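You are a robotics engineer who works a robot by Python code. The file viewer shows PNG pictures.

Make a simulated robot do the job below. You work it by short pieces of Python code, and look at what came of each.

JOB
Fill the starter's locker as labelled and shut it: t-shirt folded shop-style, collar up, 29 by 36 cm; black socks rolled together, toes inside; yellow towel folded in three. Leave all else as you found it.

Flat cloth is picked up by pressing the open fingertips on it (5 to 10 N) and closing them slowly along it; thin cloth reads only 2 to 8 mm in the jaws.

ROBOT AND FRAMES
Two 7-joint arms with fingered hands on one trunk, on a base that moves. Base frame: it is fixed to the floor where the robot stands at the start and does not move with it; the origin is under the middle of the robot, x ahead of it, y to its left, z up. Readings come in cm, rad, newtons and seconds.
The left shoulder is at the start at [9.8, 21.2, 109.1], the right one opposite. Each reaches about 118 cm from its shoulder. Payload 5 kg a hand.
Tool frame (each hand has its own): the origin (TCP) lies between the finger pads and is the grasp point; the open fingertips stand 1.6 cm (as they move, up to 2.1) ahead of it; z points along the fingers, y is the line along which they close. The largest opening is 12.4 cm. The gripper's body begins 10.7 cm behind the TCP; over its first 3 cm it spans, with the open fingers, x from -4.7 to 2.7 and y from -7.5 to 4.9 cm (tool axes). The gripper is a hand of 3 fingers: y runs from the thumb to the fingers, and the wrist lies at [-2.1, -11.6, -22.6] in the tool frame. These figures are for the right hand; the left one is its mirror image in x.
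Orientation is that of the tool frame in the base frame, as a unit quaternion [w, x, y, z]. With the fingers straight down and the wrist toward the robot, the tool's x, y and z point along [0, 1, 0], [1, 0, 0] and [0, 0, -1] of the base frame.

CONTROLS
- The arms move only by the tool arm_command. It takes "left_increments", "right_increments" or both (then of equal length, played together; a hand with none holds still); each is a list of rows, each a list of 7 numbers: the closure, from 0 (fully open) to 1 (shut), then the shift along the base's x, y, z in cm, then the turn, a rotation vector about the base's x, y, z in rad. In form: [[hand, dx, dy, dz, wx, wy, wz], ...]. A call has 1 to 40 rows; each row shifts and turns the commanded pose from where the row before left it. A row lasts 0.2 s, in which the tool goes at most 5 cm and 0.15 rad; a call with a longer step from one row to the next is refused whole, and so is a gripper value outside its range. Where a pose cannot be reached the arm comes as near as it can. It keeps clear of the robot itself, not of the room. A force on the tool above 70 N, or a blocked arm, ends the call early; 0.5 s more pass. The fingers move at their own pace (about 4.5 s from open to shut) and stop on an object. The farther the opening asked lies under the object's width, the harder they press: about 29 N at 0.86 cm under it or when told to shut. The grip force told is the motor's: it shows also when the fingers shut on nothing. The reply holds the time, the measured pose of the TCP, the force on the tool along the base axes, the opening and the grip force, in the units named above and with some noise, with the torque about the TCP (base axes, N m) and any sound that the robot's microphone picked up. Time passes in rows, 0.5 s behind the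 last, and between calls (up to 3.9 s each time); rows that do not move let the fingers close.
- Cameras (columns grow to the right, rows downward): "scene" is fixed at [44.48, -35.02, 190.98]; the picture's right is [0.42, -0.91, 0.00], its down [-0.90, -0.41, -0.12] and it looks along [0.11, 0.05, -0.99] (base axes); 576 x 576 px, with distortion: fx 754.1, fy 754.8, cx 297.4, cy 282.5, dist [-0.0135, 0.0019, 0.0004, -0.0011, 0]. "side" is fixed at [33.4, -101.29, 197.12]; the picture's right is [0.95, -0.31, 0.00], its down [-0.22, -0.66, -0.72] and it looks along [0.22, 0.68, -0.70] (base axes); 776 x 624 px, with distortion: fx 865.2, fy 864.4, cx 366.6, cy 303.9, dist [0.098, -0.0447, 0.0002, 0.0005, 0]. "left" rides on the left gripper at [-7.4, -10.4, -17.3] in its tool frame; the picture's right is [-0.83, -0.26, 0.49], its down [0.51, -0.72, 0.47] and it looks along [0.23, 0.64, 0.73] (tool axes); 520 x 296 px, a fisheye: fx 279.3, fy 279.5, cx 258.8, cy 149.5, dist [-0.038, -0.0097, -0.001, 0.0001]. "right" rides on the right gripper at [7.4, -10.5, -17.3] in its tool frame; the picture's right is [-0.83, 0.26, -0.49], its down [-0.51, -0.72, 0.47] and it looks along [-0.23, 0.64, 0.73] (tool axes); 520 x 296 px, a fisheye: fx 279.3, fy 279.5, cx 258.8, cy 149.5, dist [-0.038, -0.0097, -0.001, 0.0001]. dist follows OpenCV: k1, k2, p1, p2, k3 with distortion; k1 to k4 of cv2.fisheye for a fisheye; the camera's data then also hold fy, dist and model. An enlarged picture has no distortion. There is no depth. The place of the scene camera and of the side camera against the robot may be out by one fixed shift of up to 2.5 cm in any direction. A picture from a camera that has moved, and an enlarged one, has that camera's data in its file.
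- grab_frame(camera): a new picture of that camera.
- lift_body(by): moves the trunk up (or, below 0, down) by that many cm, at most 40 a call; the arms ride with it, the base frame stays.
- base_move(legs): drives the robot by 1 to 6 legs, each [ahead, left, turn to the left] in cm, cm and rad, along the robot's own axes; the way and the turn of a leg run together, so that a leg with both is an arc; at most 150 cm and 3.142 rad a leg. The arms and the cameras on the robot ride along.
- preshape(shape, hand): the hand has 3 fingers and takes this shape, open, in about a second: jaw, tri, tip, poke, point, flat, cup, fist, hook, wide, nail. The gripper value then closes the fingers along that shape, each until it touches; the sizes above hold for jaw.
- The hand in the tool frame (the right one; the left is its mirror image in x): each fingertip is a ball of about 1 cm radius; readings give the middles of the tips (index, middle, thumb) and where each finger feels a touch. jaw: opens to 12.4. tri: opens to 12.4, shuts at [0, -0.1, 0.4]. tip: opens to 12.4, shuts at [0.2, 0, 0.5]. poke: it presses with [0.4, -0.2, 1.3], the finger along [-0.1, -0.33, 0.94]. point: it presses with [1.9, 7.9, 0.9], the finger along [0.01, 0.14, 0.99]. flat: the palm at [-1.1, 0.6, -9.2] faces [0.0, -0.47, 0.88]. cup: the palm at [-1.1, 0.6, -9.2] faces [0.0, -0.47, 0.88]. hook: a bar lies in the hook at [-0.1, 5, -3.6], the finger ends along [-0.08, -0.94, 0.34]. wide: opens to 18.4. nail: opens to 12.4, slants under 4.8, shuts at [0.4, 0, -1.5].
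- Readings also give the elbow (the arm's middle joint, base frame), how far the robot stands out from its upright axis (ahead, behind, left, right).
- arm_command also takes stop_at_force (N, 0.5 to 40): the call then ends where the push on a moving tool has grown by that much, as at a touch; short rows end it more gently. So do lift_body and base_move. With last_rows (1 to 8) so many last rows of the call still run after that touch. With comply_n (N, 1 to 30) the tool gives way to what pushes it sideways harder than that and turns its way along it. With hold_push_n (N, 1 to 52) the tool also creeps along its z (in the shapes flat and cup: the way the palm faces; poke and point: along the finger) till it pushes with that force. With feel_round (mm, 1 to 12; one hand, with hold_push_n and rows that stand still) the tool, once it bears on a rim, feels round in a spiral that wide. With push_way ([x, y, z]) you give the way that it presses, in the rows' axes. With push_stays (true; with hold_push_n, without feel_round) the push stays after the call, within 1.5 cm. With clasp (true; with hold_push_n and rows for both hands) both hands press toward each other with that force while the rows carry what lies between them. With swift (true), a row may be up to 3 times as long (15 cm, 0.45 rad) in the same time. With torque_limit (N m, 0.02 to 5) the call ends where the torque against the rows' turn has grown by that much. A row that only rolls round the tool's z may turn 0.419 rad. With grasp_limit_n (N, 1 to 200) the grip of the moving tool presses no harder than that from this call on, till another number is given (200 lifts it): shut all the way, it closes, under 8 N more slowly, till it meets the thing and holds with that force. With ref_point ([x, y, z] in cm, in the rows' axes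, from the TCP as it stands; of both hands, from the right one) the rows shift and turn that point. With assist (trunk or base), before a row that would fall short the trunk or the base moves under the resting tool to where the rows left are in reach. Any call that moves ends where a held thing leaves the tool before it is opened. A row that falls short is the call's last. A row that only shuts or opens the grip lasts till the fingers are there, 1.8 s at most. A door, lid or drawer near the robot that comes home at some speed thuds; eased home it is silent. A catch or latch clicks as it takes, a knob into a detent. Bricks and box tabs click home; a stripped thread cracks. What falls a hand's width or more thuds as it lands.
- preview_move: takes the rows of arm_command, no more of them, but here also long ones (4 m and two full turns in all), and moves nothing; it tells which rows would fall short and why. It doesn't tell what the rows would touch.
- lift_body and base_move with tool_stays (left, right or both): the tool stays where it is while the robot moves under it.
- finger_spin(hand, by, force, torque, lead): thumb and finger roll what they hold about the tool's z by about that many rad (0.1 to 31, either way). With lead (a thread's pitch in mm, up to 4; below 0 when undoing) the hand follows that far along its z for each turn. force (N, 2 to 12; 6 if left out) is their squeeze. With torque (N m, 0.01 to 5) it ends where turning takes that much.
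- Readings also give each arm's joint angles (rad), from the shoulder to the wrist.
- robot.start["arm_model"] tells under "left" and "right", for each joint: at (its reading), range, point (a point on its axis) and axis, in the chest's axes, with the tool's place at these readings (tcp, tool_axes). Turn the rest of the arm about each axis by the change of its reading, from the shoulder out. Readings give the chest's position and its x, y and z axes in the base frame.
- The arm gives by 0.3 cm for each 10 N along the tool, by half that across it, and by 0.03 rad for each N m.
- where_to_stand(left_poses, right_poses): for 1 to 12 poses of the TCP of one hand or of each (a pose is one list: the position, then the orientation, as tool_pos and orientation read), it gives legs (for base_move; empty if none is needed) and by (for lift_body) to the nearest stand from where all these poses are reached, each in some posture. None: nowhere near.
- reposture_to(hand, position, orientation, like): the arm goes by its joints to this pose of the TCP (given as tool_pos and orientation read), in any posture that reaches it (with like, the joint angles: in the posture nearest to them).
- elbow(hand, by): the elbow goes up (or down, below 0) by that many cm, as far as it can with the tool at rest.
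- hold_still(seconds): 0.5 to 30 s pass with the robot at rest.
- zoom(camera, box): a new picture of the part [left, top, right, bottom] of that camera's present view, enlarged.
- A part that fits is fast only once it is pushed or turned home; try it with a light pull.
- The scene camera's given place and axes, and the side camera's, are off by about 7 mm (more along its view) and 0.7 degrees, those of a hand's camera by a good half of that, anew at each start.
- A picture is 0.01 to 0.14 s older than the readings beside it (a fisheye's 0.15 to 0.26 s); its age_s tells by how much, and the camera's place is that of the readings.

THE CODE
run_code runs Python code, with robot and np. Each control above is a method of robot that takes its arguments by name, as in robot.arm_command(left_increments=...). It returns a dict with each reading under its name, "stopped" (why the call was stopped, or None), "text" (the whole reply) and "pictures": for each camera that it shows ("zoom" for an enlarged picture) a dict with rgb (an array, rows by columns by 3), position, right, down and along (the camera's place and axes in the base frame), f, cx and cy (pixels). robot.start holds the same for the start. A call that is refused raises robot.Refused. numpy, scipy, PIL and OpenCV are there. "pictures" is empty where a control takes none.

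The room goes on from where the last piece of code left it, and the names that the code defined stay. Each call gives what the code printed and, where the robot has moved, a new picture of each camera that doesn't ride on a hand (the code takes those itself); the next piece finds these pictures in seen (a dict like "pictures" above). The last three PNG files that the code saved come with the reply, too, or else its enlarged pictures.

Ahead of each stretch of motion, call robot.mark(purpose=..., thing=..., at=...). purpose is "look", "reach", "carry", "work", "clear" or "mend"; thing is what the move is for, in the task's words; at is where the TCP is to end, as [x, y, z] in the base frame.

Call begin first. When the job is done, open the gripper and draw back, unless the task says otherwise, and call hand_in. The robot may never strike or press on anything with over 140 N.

Request:
begin()

```text
The code runs in /workdir/runs/start0.
t: 0.0
left_tool_pos: [59.79, -6.37, 129.27]
left_orientation: [0.001, 0.708, 0.706, 0.002]
left_force: [0.0, 0.0, 0.0]
left_ft_torque: [0.0, 0.0, 0.0]
left_grip_width: 12.38
left_grip_force: 0.0
left_shape: jaw
left_fingertips: [[-0.91, 7.09, 0.37], [1.66, 7.19, 0.51], [-0.02, -7.26, 0.24]]
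left_joint angles: [2.773, 0.4, -1.25, 1.803, 1.571, -1.873, 1.391]
left_elbow: [47.29, 36.59, 134.71]
right_tool_pos: [42.87, -55.75, 128.98]
right_orientation: [-0.002, 0.705, 0.709, -0.002]
right_force: [0.0, 0.0, 0.0]
right_ft_torque: [0.0, 0.0, 0.0]
right_grip_width: 12.38
right_grip_force: 0.1
right_shape: jaw
right_fingertips: [[0.95, 7.12, 0.4], [-1.58, 7.14, 0.5], [0.02, -7.19, 0.22]]
right_joint angles: [1.527, 1.883, -0.049, 1.878, 1.93, -1.682, 0.276]
right_elbow: [0.72, -66.79, 120.91]
trunk travel left (down, up): [-28.0, 28.4]
robot x, y, heading: [0.04, -0.1, -0.004]
stands out: [69.0, 30.0, 45.0, 75.0]
chest position: [8.21, -0.01, 110.27]
chest axes: [[0.8097, 0.0, -0.5868], [-0.0001, 1.0, 0.0], [0.5868, 0.0, 0.8097]]
at 0 s; pictures: scene, side
```

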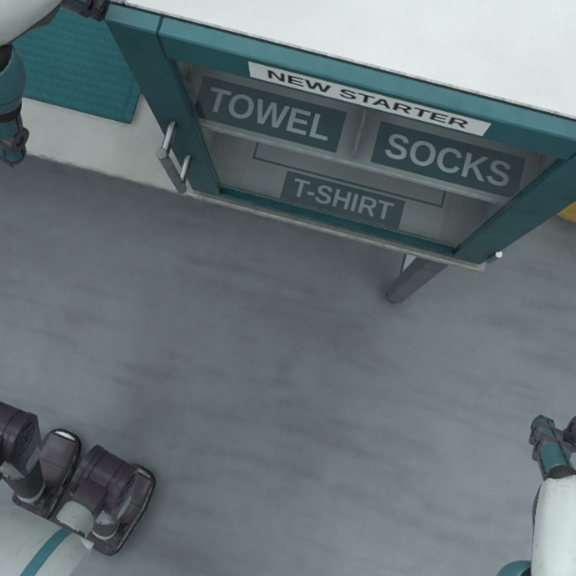

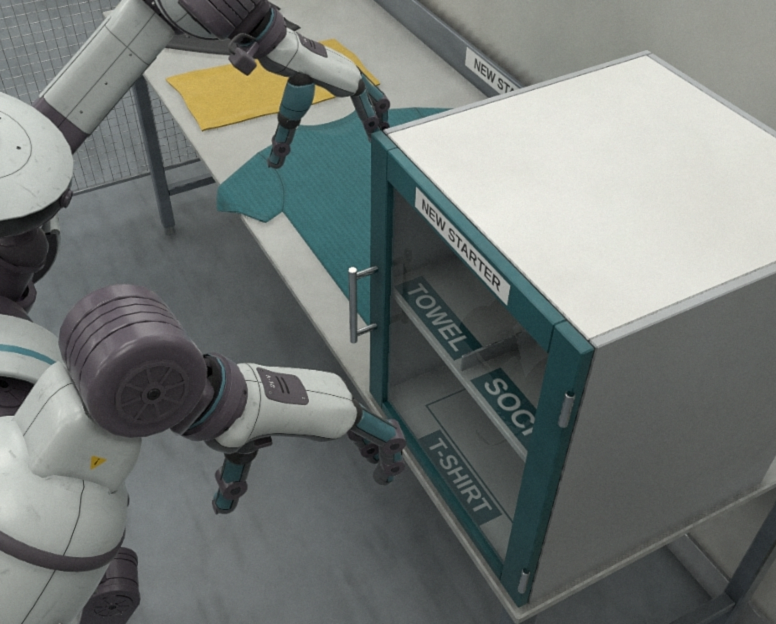

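```python
import numpy as np, cv2, json
from PIL import Image
print(robot.start.keys())
for k,v in robot.start.items():
    if k not in('pictures','text'): print(k, v)
for c,p in robot.start['pictures'].items():
    print(c,{k:(v if k!='rgb' else v.shape) for k,v in p.items()})
for c in ['left','right']:
    r=robot.grab_frame(camera=c)
    p=r['pictures'][c]
    print(c,{k:(v if k!='rgb' else v.shape) for k,v in p.items()})
    Image.fromarray(p['rgb']).resize((1040,592),Image.LANCZOS).save(f'{c}.png')
```

```text
dict_keys(['stopped', 'text', 't', 'left_tool_pos', 'left_orientation', 'left_force', 'left_ft_torque', 'left_grip_width', 'left_grip_force', 'left_shape', 'left_fingertips', 'left_joint angles', 'left_elbow', 'right_tool_pos', 'right_orientation', 'right_force', 'right_ft_torque', 'right_grip_width', 'right_grip_force', 'right_shape', 'right_fingertips', 'right_joint angles', 'right_elbow', 'trunk travel left (down, up)', 'robot x, y, heading', 'stands out', 'chest position', 'chest axes', 'pictures', 'arm_model'])
stopped None
t 0.0
left_tool_pos [59.79, -6.37, 129.27]
left_orientation [0.001, 0.708, 0.706, 0.002]
left_force [0.0, 0.0, 0.0]
left_ft_torque [0.0, 0.0, 0.0]
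left_grip_width 12.38
left_grip_force 0.0
left_shape jaw
left_fingertips [[-0.91, 7.09, 0.37], [1.66, 7.19, 0.51], [-0.02, -7.26, 0.24]]
left_joint angles [2.773, 0.4, -1.25, 1.803, 1.571, -1.873, 1.391]
left_elbow [47.29, 36.59, 134.71]
right_tool_pos [42.87, -55.75, 128.98]
right_orientation [-0.002, 0.705, 0.709, -0.002]
right_force [0.0, 0.0, 0.0]
right_ft_torque [0.0, 0.0, 0.0]
right_grip_width 12.38
right_grip_force 0.1
right_shape jaw
right_fingertips [[0.95, 7.12, 0.4], [-1.58, 7.14, 0.5], [0.02, -7.19, 0.22]]
right_joint angles [1.527, 1.883, -0.049, 1.878, 1.93, -1.682, 0.276]
right_elbow [0.72, -66.79, 120.91]
trunk travel left (down, up) [-28.0, 28.4]
robot x, y, heading [0.04, -0.1, -0.004]
stands out [69.0, 30.0, 45.0, 75.0]
chest position [8.21, -0.01, 110.27]
chest axes [[0.8097, 0.0, -0.5868], [-0.0001, 1.0, 0.0], [0.5868, 0.0, 0.8097]]
arm_model {'left': {'at': [2.77298, 0.39916, -1.24913, 1.80327, 1.57115, -1.87221, 1.39085], 'range': [[-1.15192, 2.96706], [-0.40143, 2.56563], [-2.56563, 2.56563], [0.03491, 2.51327], [-2.86234, 2.86234], [-2.00713, 2.00713], [-3.00197, 3.00197]], 'point': [[2.0, 12.79, 0.0], [2.0, 21.17, 0.0], [6.76, 26.75, 12.33], [17.3, 36.62, 42.76], [15.02, 23.97, 49.64], [7.99, -4.26, 57.07], [13.25, -4.26, 55.47]], 'axis': [[0.0, -1.0, 0.0], [-0.9328, 0.0, 0.3604], [-0.3321, -0.3886, -0.8595], [0.9292, -0.2912, -0.2273], [0.2341, 0.9402, -0.2474], [-0.2862, -0.1766, -0.9418], [-0.9568, -0.001, 0.2909]], 'slides': [False, False, False, False, False, False, False], 'tcp': [30.63, -6.36, 45.66], 'tool_axes': [[-0.0002, 1.0, 0.0027], [0.8081, -0.0014, 0.589], [0.589, 0.0023, -0.8081]]}, 'right': {'at': [1.52786, 1.88269, -0.04852, 1.87867, 1.93016, -1.68215, 0.27524], 'range': [[-1.15192, 2.96706], [-0.40143, 2.56563], [-2.56563, 2.56563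], [0.03491, 2.51327], [-2.86234, 2.86234], [-2.00713, 2.00713], [-3.00197, 3.00197]], 'point': [[2.0, -12.8, 0.0], [2.0, -21.17, 0.0], [-2.4, -34.83, 0.19], [-12.35, -66.76, 4.21], [-10.79, -66.16, 18.69], [-5.45, -57.92, 47.07], [-0.2, -57.9, 45.43]], 'axis': [[0.0, -1.0, 0.0], [-0.043, 0.0, -0.9991], [-0.3066, -0.9518, 0.0132], [-0.9477, 0.3065, 0.0893], [0.1777, 0.2743, 0.9451], [0.0851, -0.9611, 0.2629], [0.9546, 0.003, -0.298]], 'slides': [False, False, False, False, False, False, False], 'tcp': [17.09, -55.73, 35.49], 'tool_axes': [[-0.0043, 1.0, -0.0037], [0.8124, 0.0056, 0.583], [0.583, -0.0005, -0.8125]]}}
scene {'position': array([ 44.48, -35.02, 190.98]), 'right': array([ 0.4171, -0.9089,  0.    ]), 'down': array([-0.9019, -0.4139, -0.1239]), 'along': array([ 0.1126,  0.0517, -0.9923]), 'f': 754.1, 'cx': 297.4, 'cy': 282.5, 'fy': 754.8, 'dist': array([-0.0135,  0.0019,  0.0004, -0.0011,  0.    ]), 'model': 'radial', 'age_s': 0.063, 'rgb': (576, 576, 3)}
right {'position': array([ 32.45, -48.43, 146.35]), 'right': array([ 0.27  , -0.8287,  0.4904]), 'down': array([-0.7206, -0.5116, -0.4681]), 'along': array([ 0.6387, -0.227 , -0.7352]), 'f': 279.3, 'cx': 258.8, 'cy': 149.5, 'fy': 279.5, 'dist': array([-0.038 , -0.0097, -0.001 ,  0.0001]), 'model': 'fisheye', 'age_s': 0.235, 'rgb': (296, 520, 3)}
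left {'position': array([ 49.22, -13.69, 146.54]), 'right': array([-0.2608, -0.8282, -0.4961]), 'down': array([-0.7205,  0.509 , -0.471 ]), 'along': array([ 0.6425,  0.2346, -0.7294]), 'f': 279.3, 'cx': 258.8, 'cy': 149.5, 'fy': 279.5, 'dist': array([-0.038 , -0.0097, -0.001 ,  0.0001]), 'model': 'fisheye', 'age_s': 0.156, 'rgb': (296, 520, 3)}
side {'position': array([  33.4 , -101.29,  197.12]), 'right': array([ 0.9505, -0.3108,  0.    ]), 'down': array([-0.217 , -0.6636, -0.7159]), 'along': array([ 0.2225,  0.6805, -0.6982]), 'f': 865.2, 'cx': 366.6, 'cy': 303.9, 'fy': 864.4, 'dist': array([ 0.098 , -0.0447,  0.0002,  0.0005,  0.    ]), 'model': 'radial', 'age_s': 0.078, 'rgb': (624, 776, 3)}
left {'position': array([ 49.22, -13.69, 146.54]), 'right': array([-0.2608, -0.8282, -0.4961]), 'down': array([-0.7205,  0.509 , -0.471 ]), 'along': array([ 0.6425,  0.2346, -0.7294]), 'f': 279.3, 'cx': 258.8, 'cy': 149.5, 'fy': 279.5, 'dist': array([-0.038 , -0.0097, -0.001 ,  0.0001]), 'model': 'fisheye', 'age_s': 0.156, 'rgb': (296, 520, 3)}
right {'position': array([ 32.45, -48.43, 146.35]), 'right': array([ 0.27  , -0.8287,  0.4904]), 'down': array([-0.7206, -0.5116, -0.4681]), 'along': array([ 0.6387, -0.227 , -0.7352]), 'f': 279.3, 'cx': 258.8, 'cy': 149.5, 'fy': 279.5, 'dist': array([-0.038 , -0.0097, -0.001 ,  0.0001]), 'model': 'fisheye', 'age_s': 0.235, 'rgb': (296, 520, 3)}
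at 0 s; pictures: left.png, right.png
```

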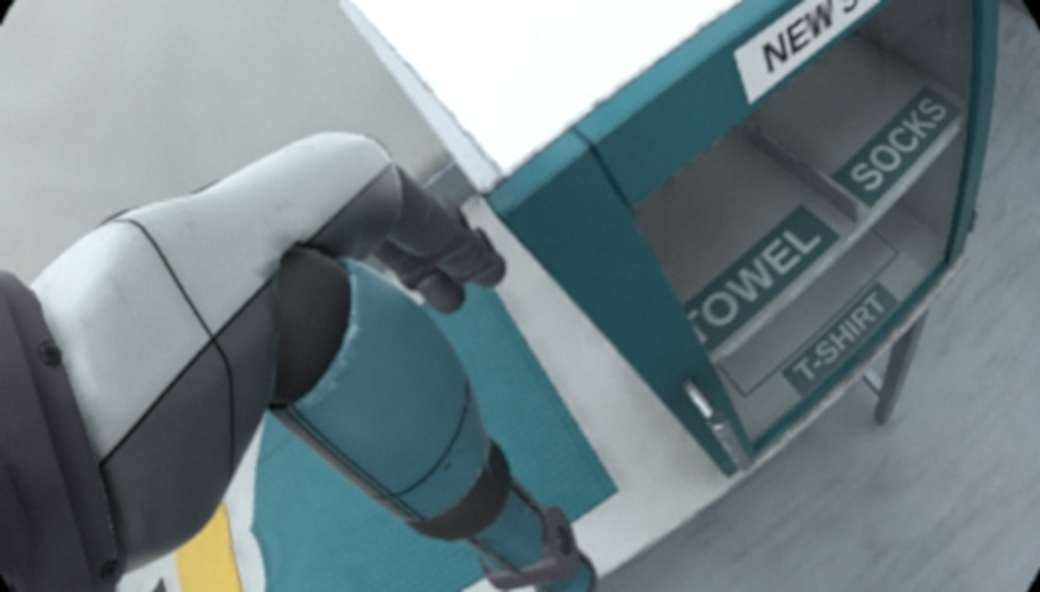

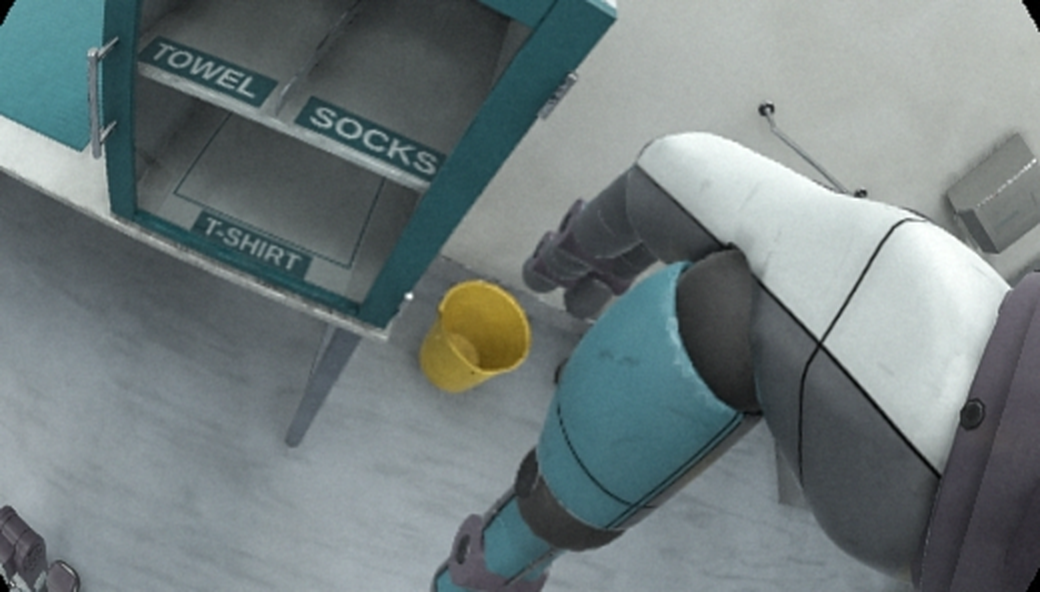

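```python
def zoom(cam,box,name):
    r=robot.zoom(camera=cam,box=box)
    p=r['pictures']['zoom']
    Image.fromarray(p['rgb']).save(name)
    print({k:(v if k!='rgb' else v.shape) for k,v in p.items()})
    return p
z1=zoom('side',[130,0,450,260],'z1.png')
z2=zoom('side',[320,120,640,400],'z2.png')
z3=zoom('side',[320,340,640,624],'z3.png')
```

```text
{'position': array([  33.4 , -101.29,  197.12]), 'right': array([ 0.9505, -0.3108,  0.    ]), 'down': array([-0.217 , -0.6636, -0.7159]), 'along': array([ 0.2225,  0.6805, -0.6982]), 'f': 2109.2, 'cx': 572.8, 'cy': 733.8, 'age_s': 0.078, 'rgb': (628, 776, 3)}
{'position': array([  33.4 , -101.29,  197.12]), 'right': array([ 0.9505, -0.3108,  0.    ]), 'down': array([-0.217 , -0.6636, -0.7159]), 'along': array([ 0.2225,  0.6805, -0.6982]), 'f': 1946.3, 'cx': 135.8, 'cy': 412.3, 'age_s': 0.078, 'rgb': (628, 776, 3)}
{'position': array([  33.4 , -101.29,  197.12]), 'right': array([ 0.9505, -0.3108,  0.    ]), 'down': array([-0.217 , -0.6636, -0.7159]), 'along': array([ 0.2225,  0.6805, -0.6982]), 'f': 1937.7, 'cx': 136.9, 'cy': -80.2, 'age_s': 0.078, 'rgb': (628, 776, 3)}
at 0 s; pictures: z1.png, z2.png, z3.png
```

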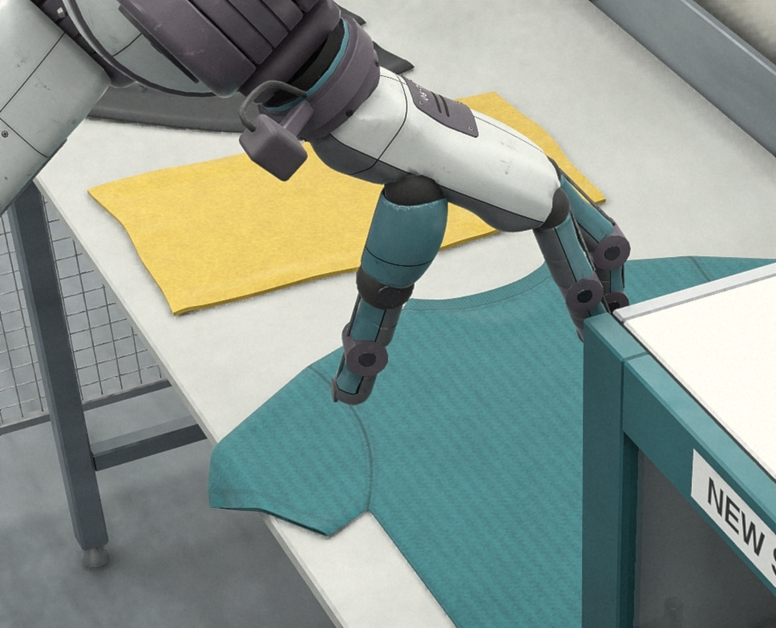

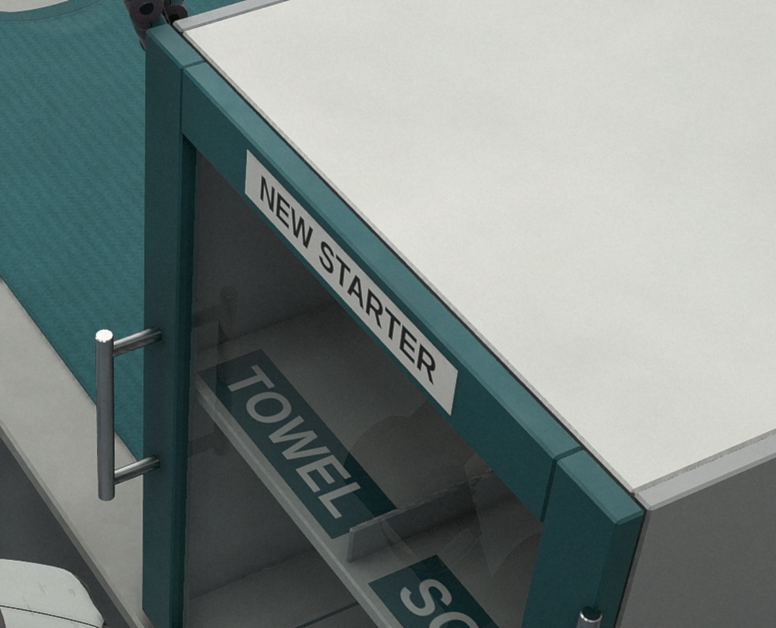

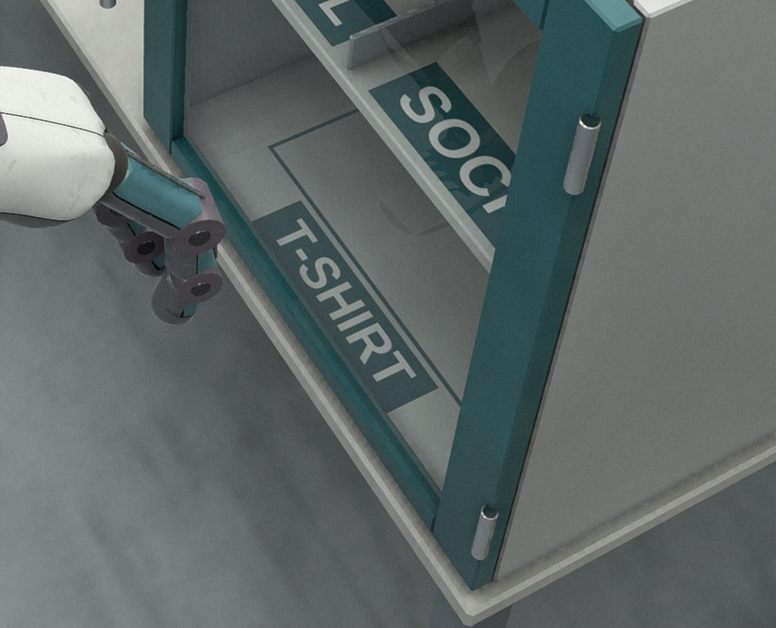

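```python
from scipy.spatial.transform import Rotation as Rot
def camR(p):
    return np.array([p['right'],p['down'],p['along']],float)
def Kmat(p):
    return np.array([[p['f'],0,p['cx']],[0,p.get('fy',p['f']),p['cy']],[0,0,1.0]])
def ray(p,u,v):
    pt=np.array([[[u,v]]],float)
    m=p.get('model')
    if m=='fisheye':
        q=cv2.fisheye.undistortPoints(pt,Kmat(p),np.array(p['dist'],float).reshape(4,1))[0,0]
    elif m=='radial':
        q=cv2.undistortPoints(pt,Kmat(p),np.array(p['dist'],float))[0,0]
    else:
        q=np.array([(u-p['cx'])/p['f'],(v-p['cy'])/p.get('fy',p['f'])])
    d=camR(p).T@np.array([q[0],q[1],1.0])
    return np.array(p['position'],float),d/np.linalg.norm(d)
def onz(p,u,v,z):
    o,d=ray(p,u,v); return o+d*(z-o[2])/d[2]
def onplane(p,u,v,axis,val):
    o,d=ray(p,u,v); return o+d*(val-o[axis])/d[axis]
def proj(p,P):
    P=np.atleast_2d(np.array(P,float))
    c=(P-np.array(p['position']))@camR(p).T
    m=p.get('model')
    if m=='fisheye':
        r=np.hypot(c[:,0],c[:,1]); th=np.arctan2(r,c[:,2]); k=p['dist']
        td=th*(1+k[0]*th**2+k[1]*th**4+k[2]*th**6+k[3]*th**8)
        s=td/np.maximum(r,1e-9)
        return np.stack([p['f']*c[:,0]*s+p['cx'],p['fy']*c[:,1]*s+p['cy']],1)
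    x=c[:,0]/c[:,2];y=c[:,1]/c[:,2]
    if m=='radial':
        k1,k2,p1,p2,k3=p['dist']; r2=x*x+y*y; f=1+k1*r2+k2*r2*r2+k3*r2**3
        x,y=x*f+2*p1*x*y+p2*(r2+2*x*x), y*f+p1*(r2+2*y*y)+2*p2*x*y
    return np.stack([p['f']*x+p['cx'],p.get('fy',p['f'])*y+p['cy']],1)
def tri(*obs):
    A=np.zeros((3,3));b=np.zeros(3);rs=[]
    for p,u,v in obs:
        o,d=ray(p,u,v);M=np.eye(3)-np.outer(d,d);A+=M;b+=M@o;rs.append((o,M))
    X=np.linalg.solve(A,b)
    return X.round(2),[round(float(np.linalg.norm(M@(X-o))),2) for o,M in rs]
np.set_printoptions(suppress=True,precision=2,linewidth=150)
s1=zoom('scene',[0,0,288,288],'s1.png')
s2=zoom('scene',[288,50,576,338],'s2.png')
z4=zoom('side',[430,20,560,125],'z4.png')
```

```text
{'position': array([ 44.48, -35.02, 190.98]), 'right': array([ 0.42, -0.91,  0.  ]), 'down': array([-0.9 , -0.41, -0.12]), 'along': array([ 0.11,  0.05, -0.99]), 'f': 1504.0, 'cx': 594.5, 'cy': 564.9, 'age_s': 0.063, 'rgb': (576, 576, 3)}
{'position': array([ 44.48, -35.02, 190.98]), 'right': array([ 0.42, -0.91,  0.  ]), 'down': array([-0.9 , -0.41, -0.12]), 'along': array([ 0.11,  0.05, -0.99]), 'f': 1501.0, 'cx': 18.6, 'cy': 464.8, 'age_s': 0.063, 'rgb': (576, 576, 3)}
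{'position': array([  33.4 , -101.29,  197.12]), 'right': array([ 0.95, -0.31,  0.  ]), 'down': array([-0.22, -0.66, -0.72]), 'along': array([ 0.22,  0.68, -0.7 ]), 'f': 5208.2, 'cx': -377.8, 'cy': 1695.2, 'age_s': 0.078, 'rgb': (628, 776, 3)}
at 0 s; pictures: s1.png, s2.png, z4.png
```

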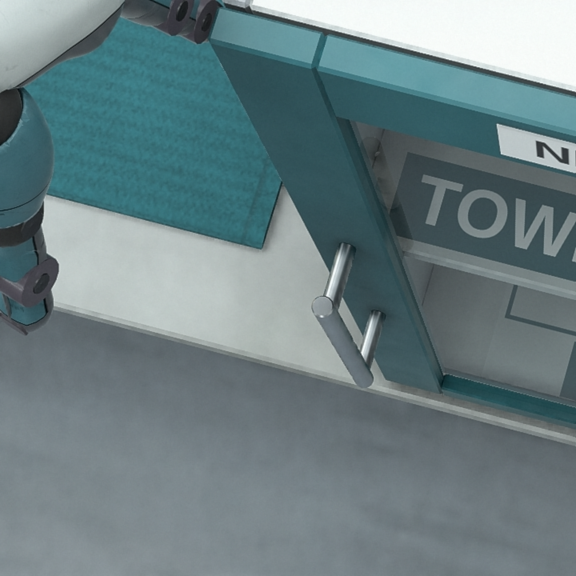

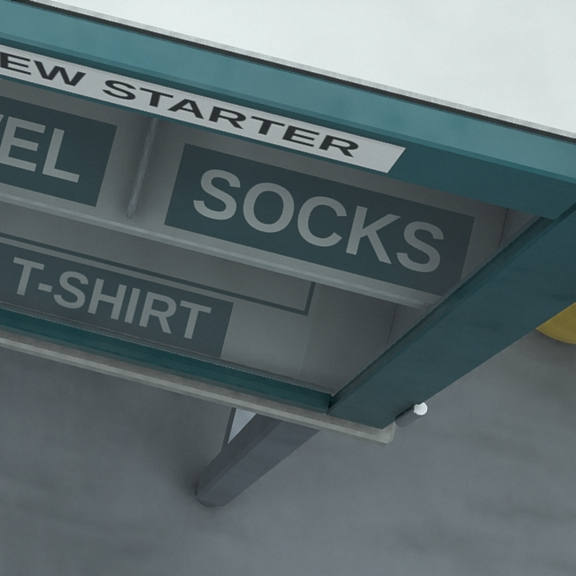

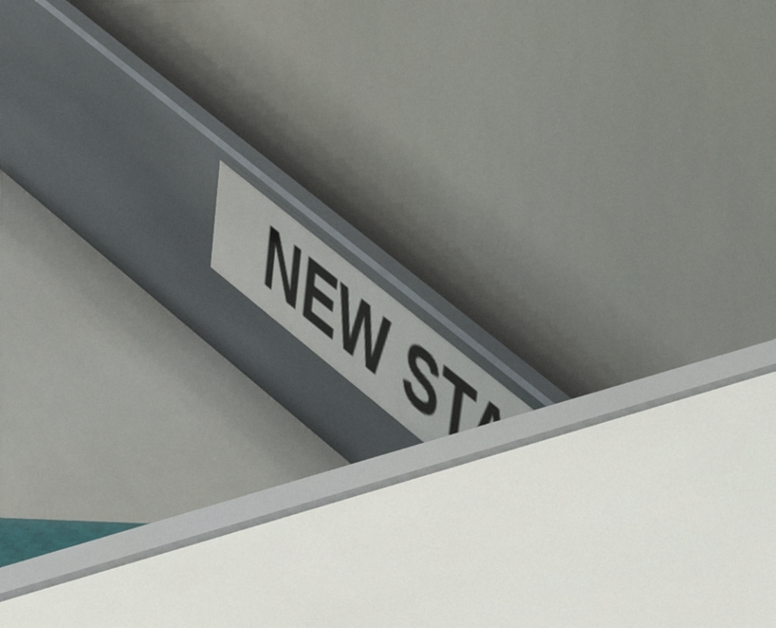

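```python
SC=robot.start['pictures']['scene'];SD=robot.start['pictures']['side']
L0=robot.grab_frame(camera='left')['pictures']['left'];R0=robot.grab_frame(camera='right')['pictures']['right']
print('handle top',tri((s1,322,306),(z2,105,336)), tri((s1,322,306),(z2,105,336),(R0,94/2,52/2),(L0,689/2,383/2)))
print('handle bottom',tri((s1,364,380),(z2,107,495)))
print('upper post at door',tri((s1,346,247),(z2,157,335)))
print('lower post at door',tri((s1,377,315),(z2,155,463)))
print('NS label TL',tri((s1,498,124),(z2,248,150)))
print('NS label TR',tri((s2,405,147),(z2,458,373)))
print('NS label BR',tri((s2,387,172),(z2,451,415)))
print('table corner',tri((s2,390,432),(z3,470,613)))
print('lower hinge top',tri((s2,420,409),(z3,489,512)))
print('tshirt label FR',tri((s2,221,357),(z3,390,411)))
print('tshirt label BR',tri((s2,232,303),(z3,438,388)))
print('outline FL',tri((s1,506,317),(z3,270,147)))
print('outline FR',tri((s2,309,313),(R0,349/2,267/2)))
print('socks label FL',tri((s2,164,224),(z3,369,91)))
print('socks label BL',tri((s2,186,144),(z3,436,63)))
print('towel label FR',tri((s2,96,206),(z2,333,538)))
print('towel label BR',tri((s2,117,125),(z2,398,510)))
print('towel label BL',tri((s1,408,153),(z2,263,349)))
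print('shirt hem corner',tri((s1,262,248),(R0,83/2,150/2),(L0,618/2,490/2)))
print('door top seam',tri((s1,319,66),(z2,182,68)))
```

```text
handle top (array([ 60.22, -11.94, 112.96]), [0.29, 0.29]) (array([ 61.25, -12.12, 113.21]), [1.35, 0.77, 1.22, 3.09])
handle bottom (array([ 60.03, -12.11,  98.23]), [0.4, 0.4])
upper post at door (array([ 64.06, -11.19, 111.32]), [0.26, 0.26])
lower post at door (array([ 63.87, -11.33,  99.43]), [0.35, 0.35])
NS label TL (array([ 65.98, -20.95, 132.8 ]), [0.17, 0.17])
NS label TR (array([ 69.45, -40.76, 132.66]), [0.15, 0.15])
NS label BR (array([ 69.38, -40.78, 129.83]), [0.2, 0.2])
table corner (array([ 71.06, -53.46,  80.  ]), [0.17, 0.17])
lower hinge top (array([ 70.82, -52.81,  91.59]), [0.41, 0.41])
tshirt label FR (array([ 70.9 , -39.66,  82.22]), [0.57, 0.57])
tshirt label BR (array([ 75.01, -38.77,  81.69]), [0.47, 0.47])
outline FL (array([ 71.56, -15.61,  81.84]), [0.49, 0.49])
outline FR (array([ 75.41, -43.94,  84.41]), [0.03, 0.03])
socks label FL (array([ 70.39, -32.48, 107.47]), [0.33, 0.33])
socks label BL (array([ 75.21, -31.7 , 107.49]), [0.3, 0.3])
towel label FR (array([ 69.65, -28.53, 107.73]), [0.33, 0.33])
towel label BR (array([ 74.46, -27.64, 107.76]), [0.26, 0.26])
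towel label BL (array([ 71.68, -10.87, 107.56]), [0.39, 0.39])
shirt hem corner (array([69.74,  3.55, 80.62]), [1.24, 0.4, 1.41])
door top seam (array([ 64.75, -13.62, 133.72]), [0.08, 0.08])
at 0 s; pictures: none, as the robot has not moved
```

```python
TH=np.arctan2(69.45-65.98,40.76-20.95); print(np.degrees(TH))
for pts in ([(onz(s1,52,303,80)),(onz(s2,388,432,80))],[onz(z1,36,180,80),onz(z1,345,626,80),onz(z3,470,613,80)]):
    print(np.array(pts)); d=pts[0]-pts[-1]; print(np.degrees(np.arctan2(-d[0],d[1])))
TH=np.radians(10.0)
U=np.array([np.cos(TH),np.sin(TH),0]);V=np.array([-np.sin(TH),np.cos(TH),0]);Z=np.array([0,0,1.])
def W(u,v,z): return U*u+V*v+Z*z
def T(P): P=np.array(P,float); return np.stack([P@U,P@V,P@Z],-1)
def rect(p,z,u0,u1,v0,v1,s=6,grid=10,name=None):
    # picture: up = +u, left = +v
    us=u1-np.arange(int((u1-u0)*s))/s; vs=v1-np.arange(int((v1-v0)*s))/s
    uu,vv=np.meshgrid(us,vs,indexing='ij')
    P=uu[...,None]*U+vv[...,None]*V+z*Z
    q=proj(p,P.reshape(-1,3)).reshape(*uu.shape,2).astype(np.float32)
    dep=(P-np.array(p['position']))@np.array(p['along'])
    q[dep<1]=-10
    im=cv2.remap(np.ascontiguousarray(p['rgb']),q[...,0],q[...,1],cv2.INTER_CUBIC)
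    if grid:
        ov=im.copy()
        for u in np.arange(np.ceil(u0/grid)*grid,u1,grid):
            y=int(round((u1-u)*s)); cv2.line(ov,(0,y),(im.shape[1],y),(255,0,0),1); cv2.putText(im,f'{u:g}',(2,y-2),0,0.4,(255,0,0),1);cv2.putText(ov,f'{u:g}',(2,y-2),0,0.4,(255,0,0),1)
        for v in np.arange(np.ceil(v0/grid)*grid,v1,grid):
            x=int(round((v1-v)*s)); cv2.line(ov,(x,0),(x,im.shape[0]),(255,0,0),1); cv2.putText(im,f'{v:g}',(x+2,12),0,0.4,(255,0,0),1);cv2.putText(ov,f'{v:g}',(x+2,12),0,0.4,(255,0,0),1)
        im=cv2.addWeighted(im,0.7,ov,0.3,0)
    if name: Image.fromarray(im).save(name)
    return im
rect(SD,80.3,45,150,-30,150,s=6,name='r1.png')
rect(z1,80.3,45,150,0,150,s=7,name='r2.png')
for n,P in dict(ht=[60.22,-11.94,112.96],hb=[60.03,-12.11,98.23],post=[64.06,-11.19,111.32],NS=[65.98,-20.95,132.8],NS2=[69.45,-40.76,132.66],tc=[71.06,-53.46,80],hinge=[70.82,-52.81,91.59],oFL=[71.56,-15.61,81.84],sFL=[70.39,-32.48,107.47],tFR=[69.65,-28.53,107.73],tBL=[71.68,-10.87,107.56],hem=[69.74,3.55,80.6]).items(): print(n,T(P))
```

```text
9.935365798652082
[[ 58.11  16.61  80.  ]
 [ 70.83 -53.29  80.  ]]
10.314114635948686
[[ 42.02 113.07  80.  ]
 [ 56.58  31.12  80.  ]
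 [ 71.23 -53.47  80.  ]]
9.948091891442674
ht [ 57.23 -22.22 112.96]
hb [ 57.02 -22.35  98.23]
post [ 61.14 -22.14 111.32]
NS [ 61.34 -32.09 132.8 ]
NS2 [ 61.32 -52.2  132.66]
tc [ 60.7  -64.99  80.  ]
hinge [ 60.57 -64.31  91.59]
oFL [ 67.76 -27.8   81.84]
sFL [ 63.68 -44.21 107.47]
tFR [ 63.64 -40.19 107.73]
tBL [ 68.7  -23.15 107.56]
hem [69.3  -8.61 80.6 ]
at 0 s; pictures: r1.png, r2.png
```

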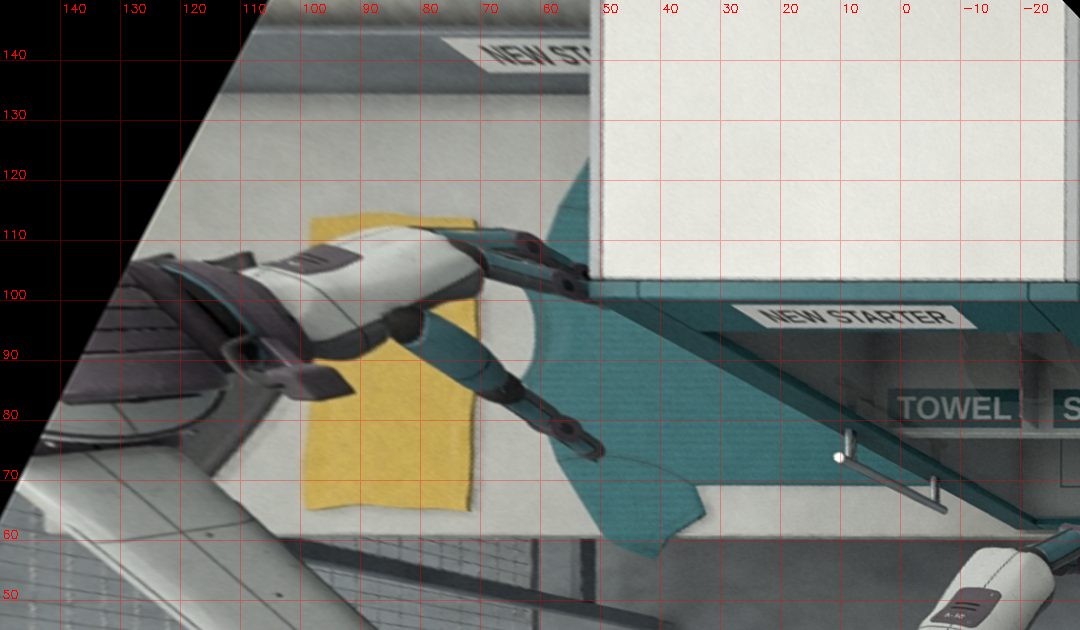

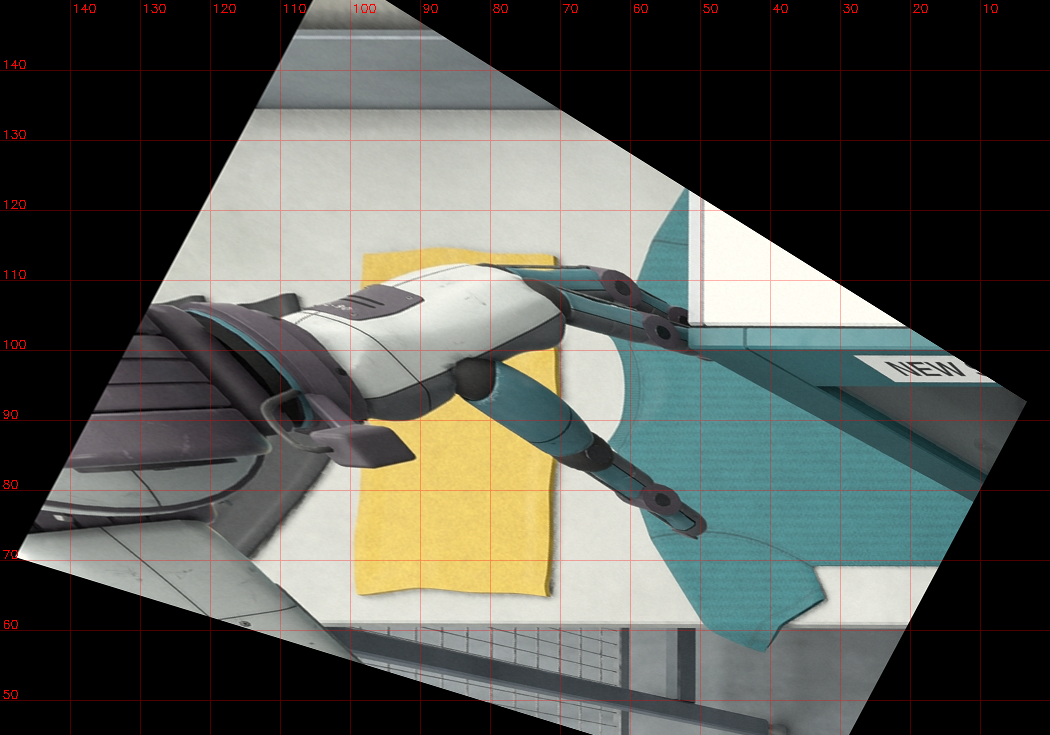

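```python
import time
a=zoom('side',[205,140,315,230],'a.png')
b=zoom('side',[270,85,400,190],'b.png')
c=zoom('side',[150,30,280,135],'c.png')
```

```text
{'position': array([  33.4 , -101.29,  197.12]), 'right': array([ 0.95, -0.31,  0.  ]), 'down': array([-0.22, -0.66, -0.72]), 'along': array([ 0.22,  0.68, -0.7 ]), 'f': 6054.6, 'cx': 1131.3, 'cy': 1144.0, 'age_s': 0.078, 'rgb': (628, 776, 3)}
{'position': array([  33.4 , -101.29,  197.12]), 'right': array([ 0.95, -0.31,  0.  ]), 'down': array([-0.22, -0.66, -0.72]), 'along': array([ 0.22,  0.68, -0.7 ]), 'f': 5178.0, 'cx': 576.4, 'cy': 1306.1, 'age_s': 0.078, 'rgb': (628, 776, 3)}
{'position': array([  33.4 , -101.29,  197.12]), 'right': array([ 0.95, -0.31,  0.  ]), 'down': array([-0.22, -0.66, -0.72]), 'along': array([ 0.22,  0.68, -0.7 ]), 'f': 5208.2, 'cx': 1292.4, 'cy': 1635.8, 'age_s': 0.078, 'rgb': (628, 776, 3)}
at 0 s; pictures: a.png, b.png, c.png
```

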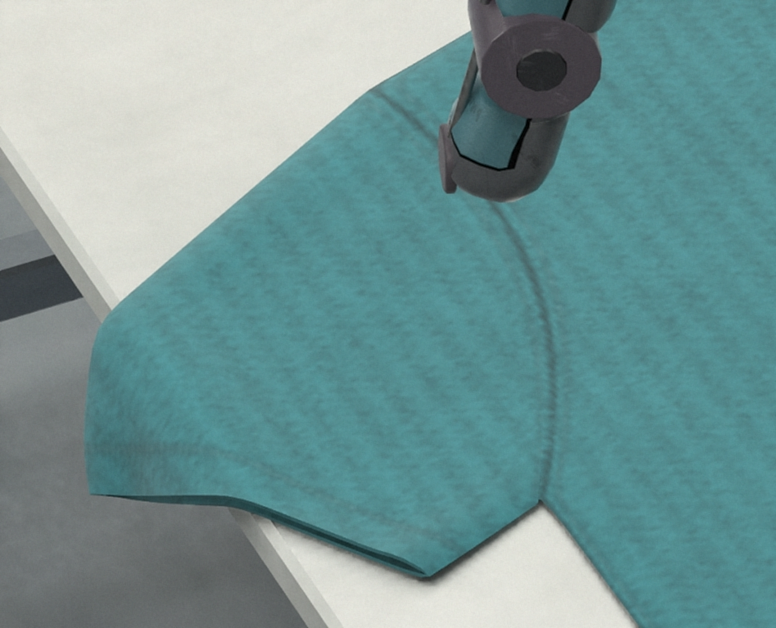

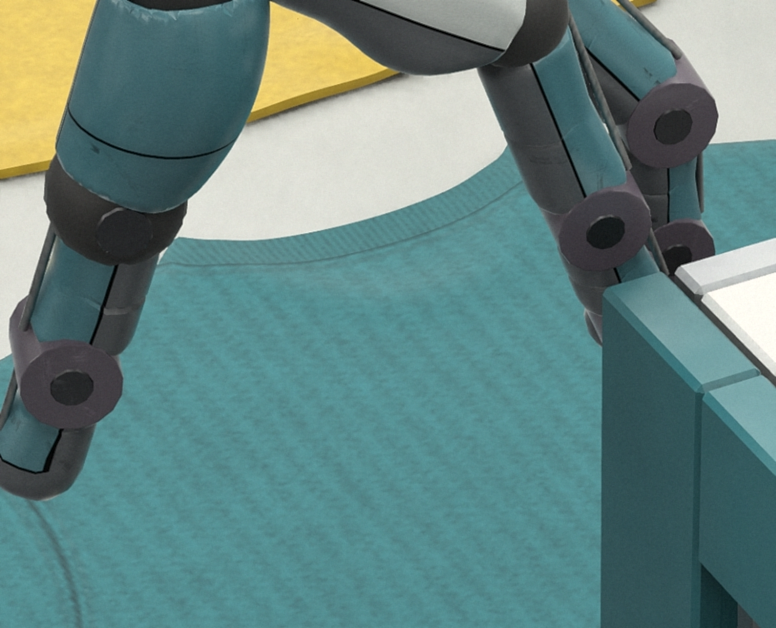

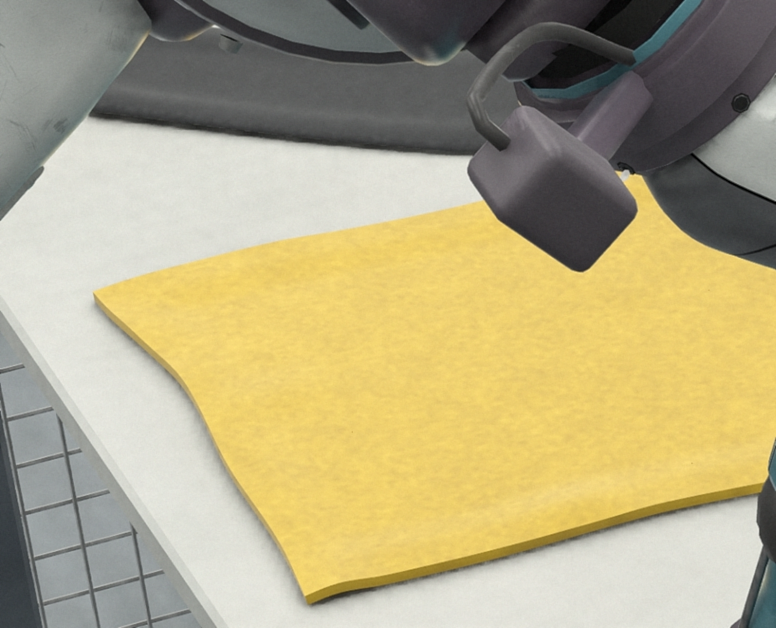

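```python
for n,(p,u,v,z) in dict(topFL=(z2,172,24,134),topFR=(z2,652,506,134),topBL=(SD,647,51,134),doorTL=(z2,147,33,133.8),doorTR=(z2,616,524,133.8),doorTRb=(z2,644,510,133.8),doorBR=(z3,472,590,80.5),doorBL=(s1,385,380,80.5),winBL=(s1,442,375,83),).items():
    print(n,T(onz(p,u,v,z)))
for n,(p,u,v) in dict(winTL=(z2,182,135),winTR=(z2,541,521),winBR=(z3,436,515),winBL=(z3,172,150),hingeTop=(z3,590,121),hingeTop2=(z3,575,190),hl=(z3,489,512),hl2=(z3,480,556)).items():
    o,d=ray(p,u,v); t=(61.2-o@U)/(d@U); print(n,T(o+t*d))
print(T(tri((s2,128,214),(z3,350,68))[0]),'divider foot')
print(T(tri((s2,128,214),(z2,351,560))[0]),'divider foot')
rect(SC,81.8,55,110,-75,-10,s=12,grid=5,name='r1.png')
rect(R0,81.8,55,110,-75,-10,s=12,grid=5,name='r2.png')
rect(SC,107.6,55,110,-75,-10,s=12,grid=5,name='r3.png');
```

```text
topFL [ 62.96 -20.81 134.  ]
topFR [ 63.15 -64.46 134.  ]
topBL [106.75 -21.08 134.  ]
doorTL [ 61.37 -20.68 133.8 ]
doorTR [ 61.22 -64.44 133.8 ]
doorTRb [ 62.84 -64.36 133.8 ]
doorBR [ 61.67 -63.99  80.5 ]
doorBL [ 60.64 -19.94  80.5 ]
winBL [ 61.54 -24.39  83.  ]
winTL [ 61.2  -25.33 129.57]
winTR [ 61.2  -59.98 129.71]
winBR [ 61.2  -60.    83.97]
winBL [ 61.2  -25.23  82.7 ]
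hingeTop [ 61.2  -64.34 127.51]
hingeTop2 [ 61.2  -64.49 122.5 ]
hl [ 61.2  -64.2   91.12]
hl2 [ 61.2  -64.37  86.  ]
[ 63.72 -42.06 107.42] divider foot
[ 63.73 -42.08 107.51] divider foot
at 0 s; pictures: r1.png, r2.png, r3.png
```

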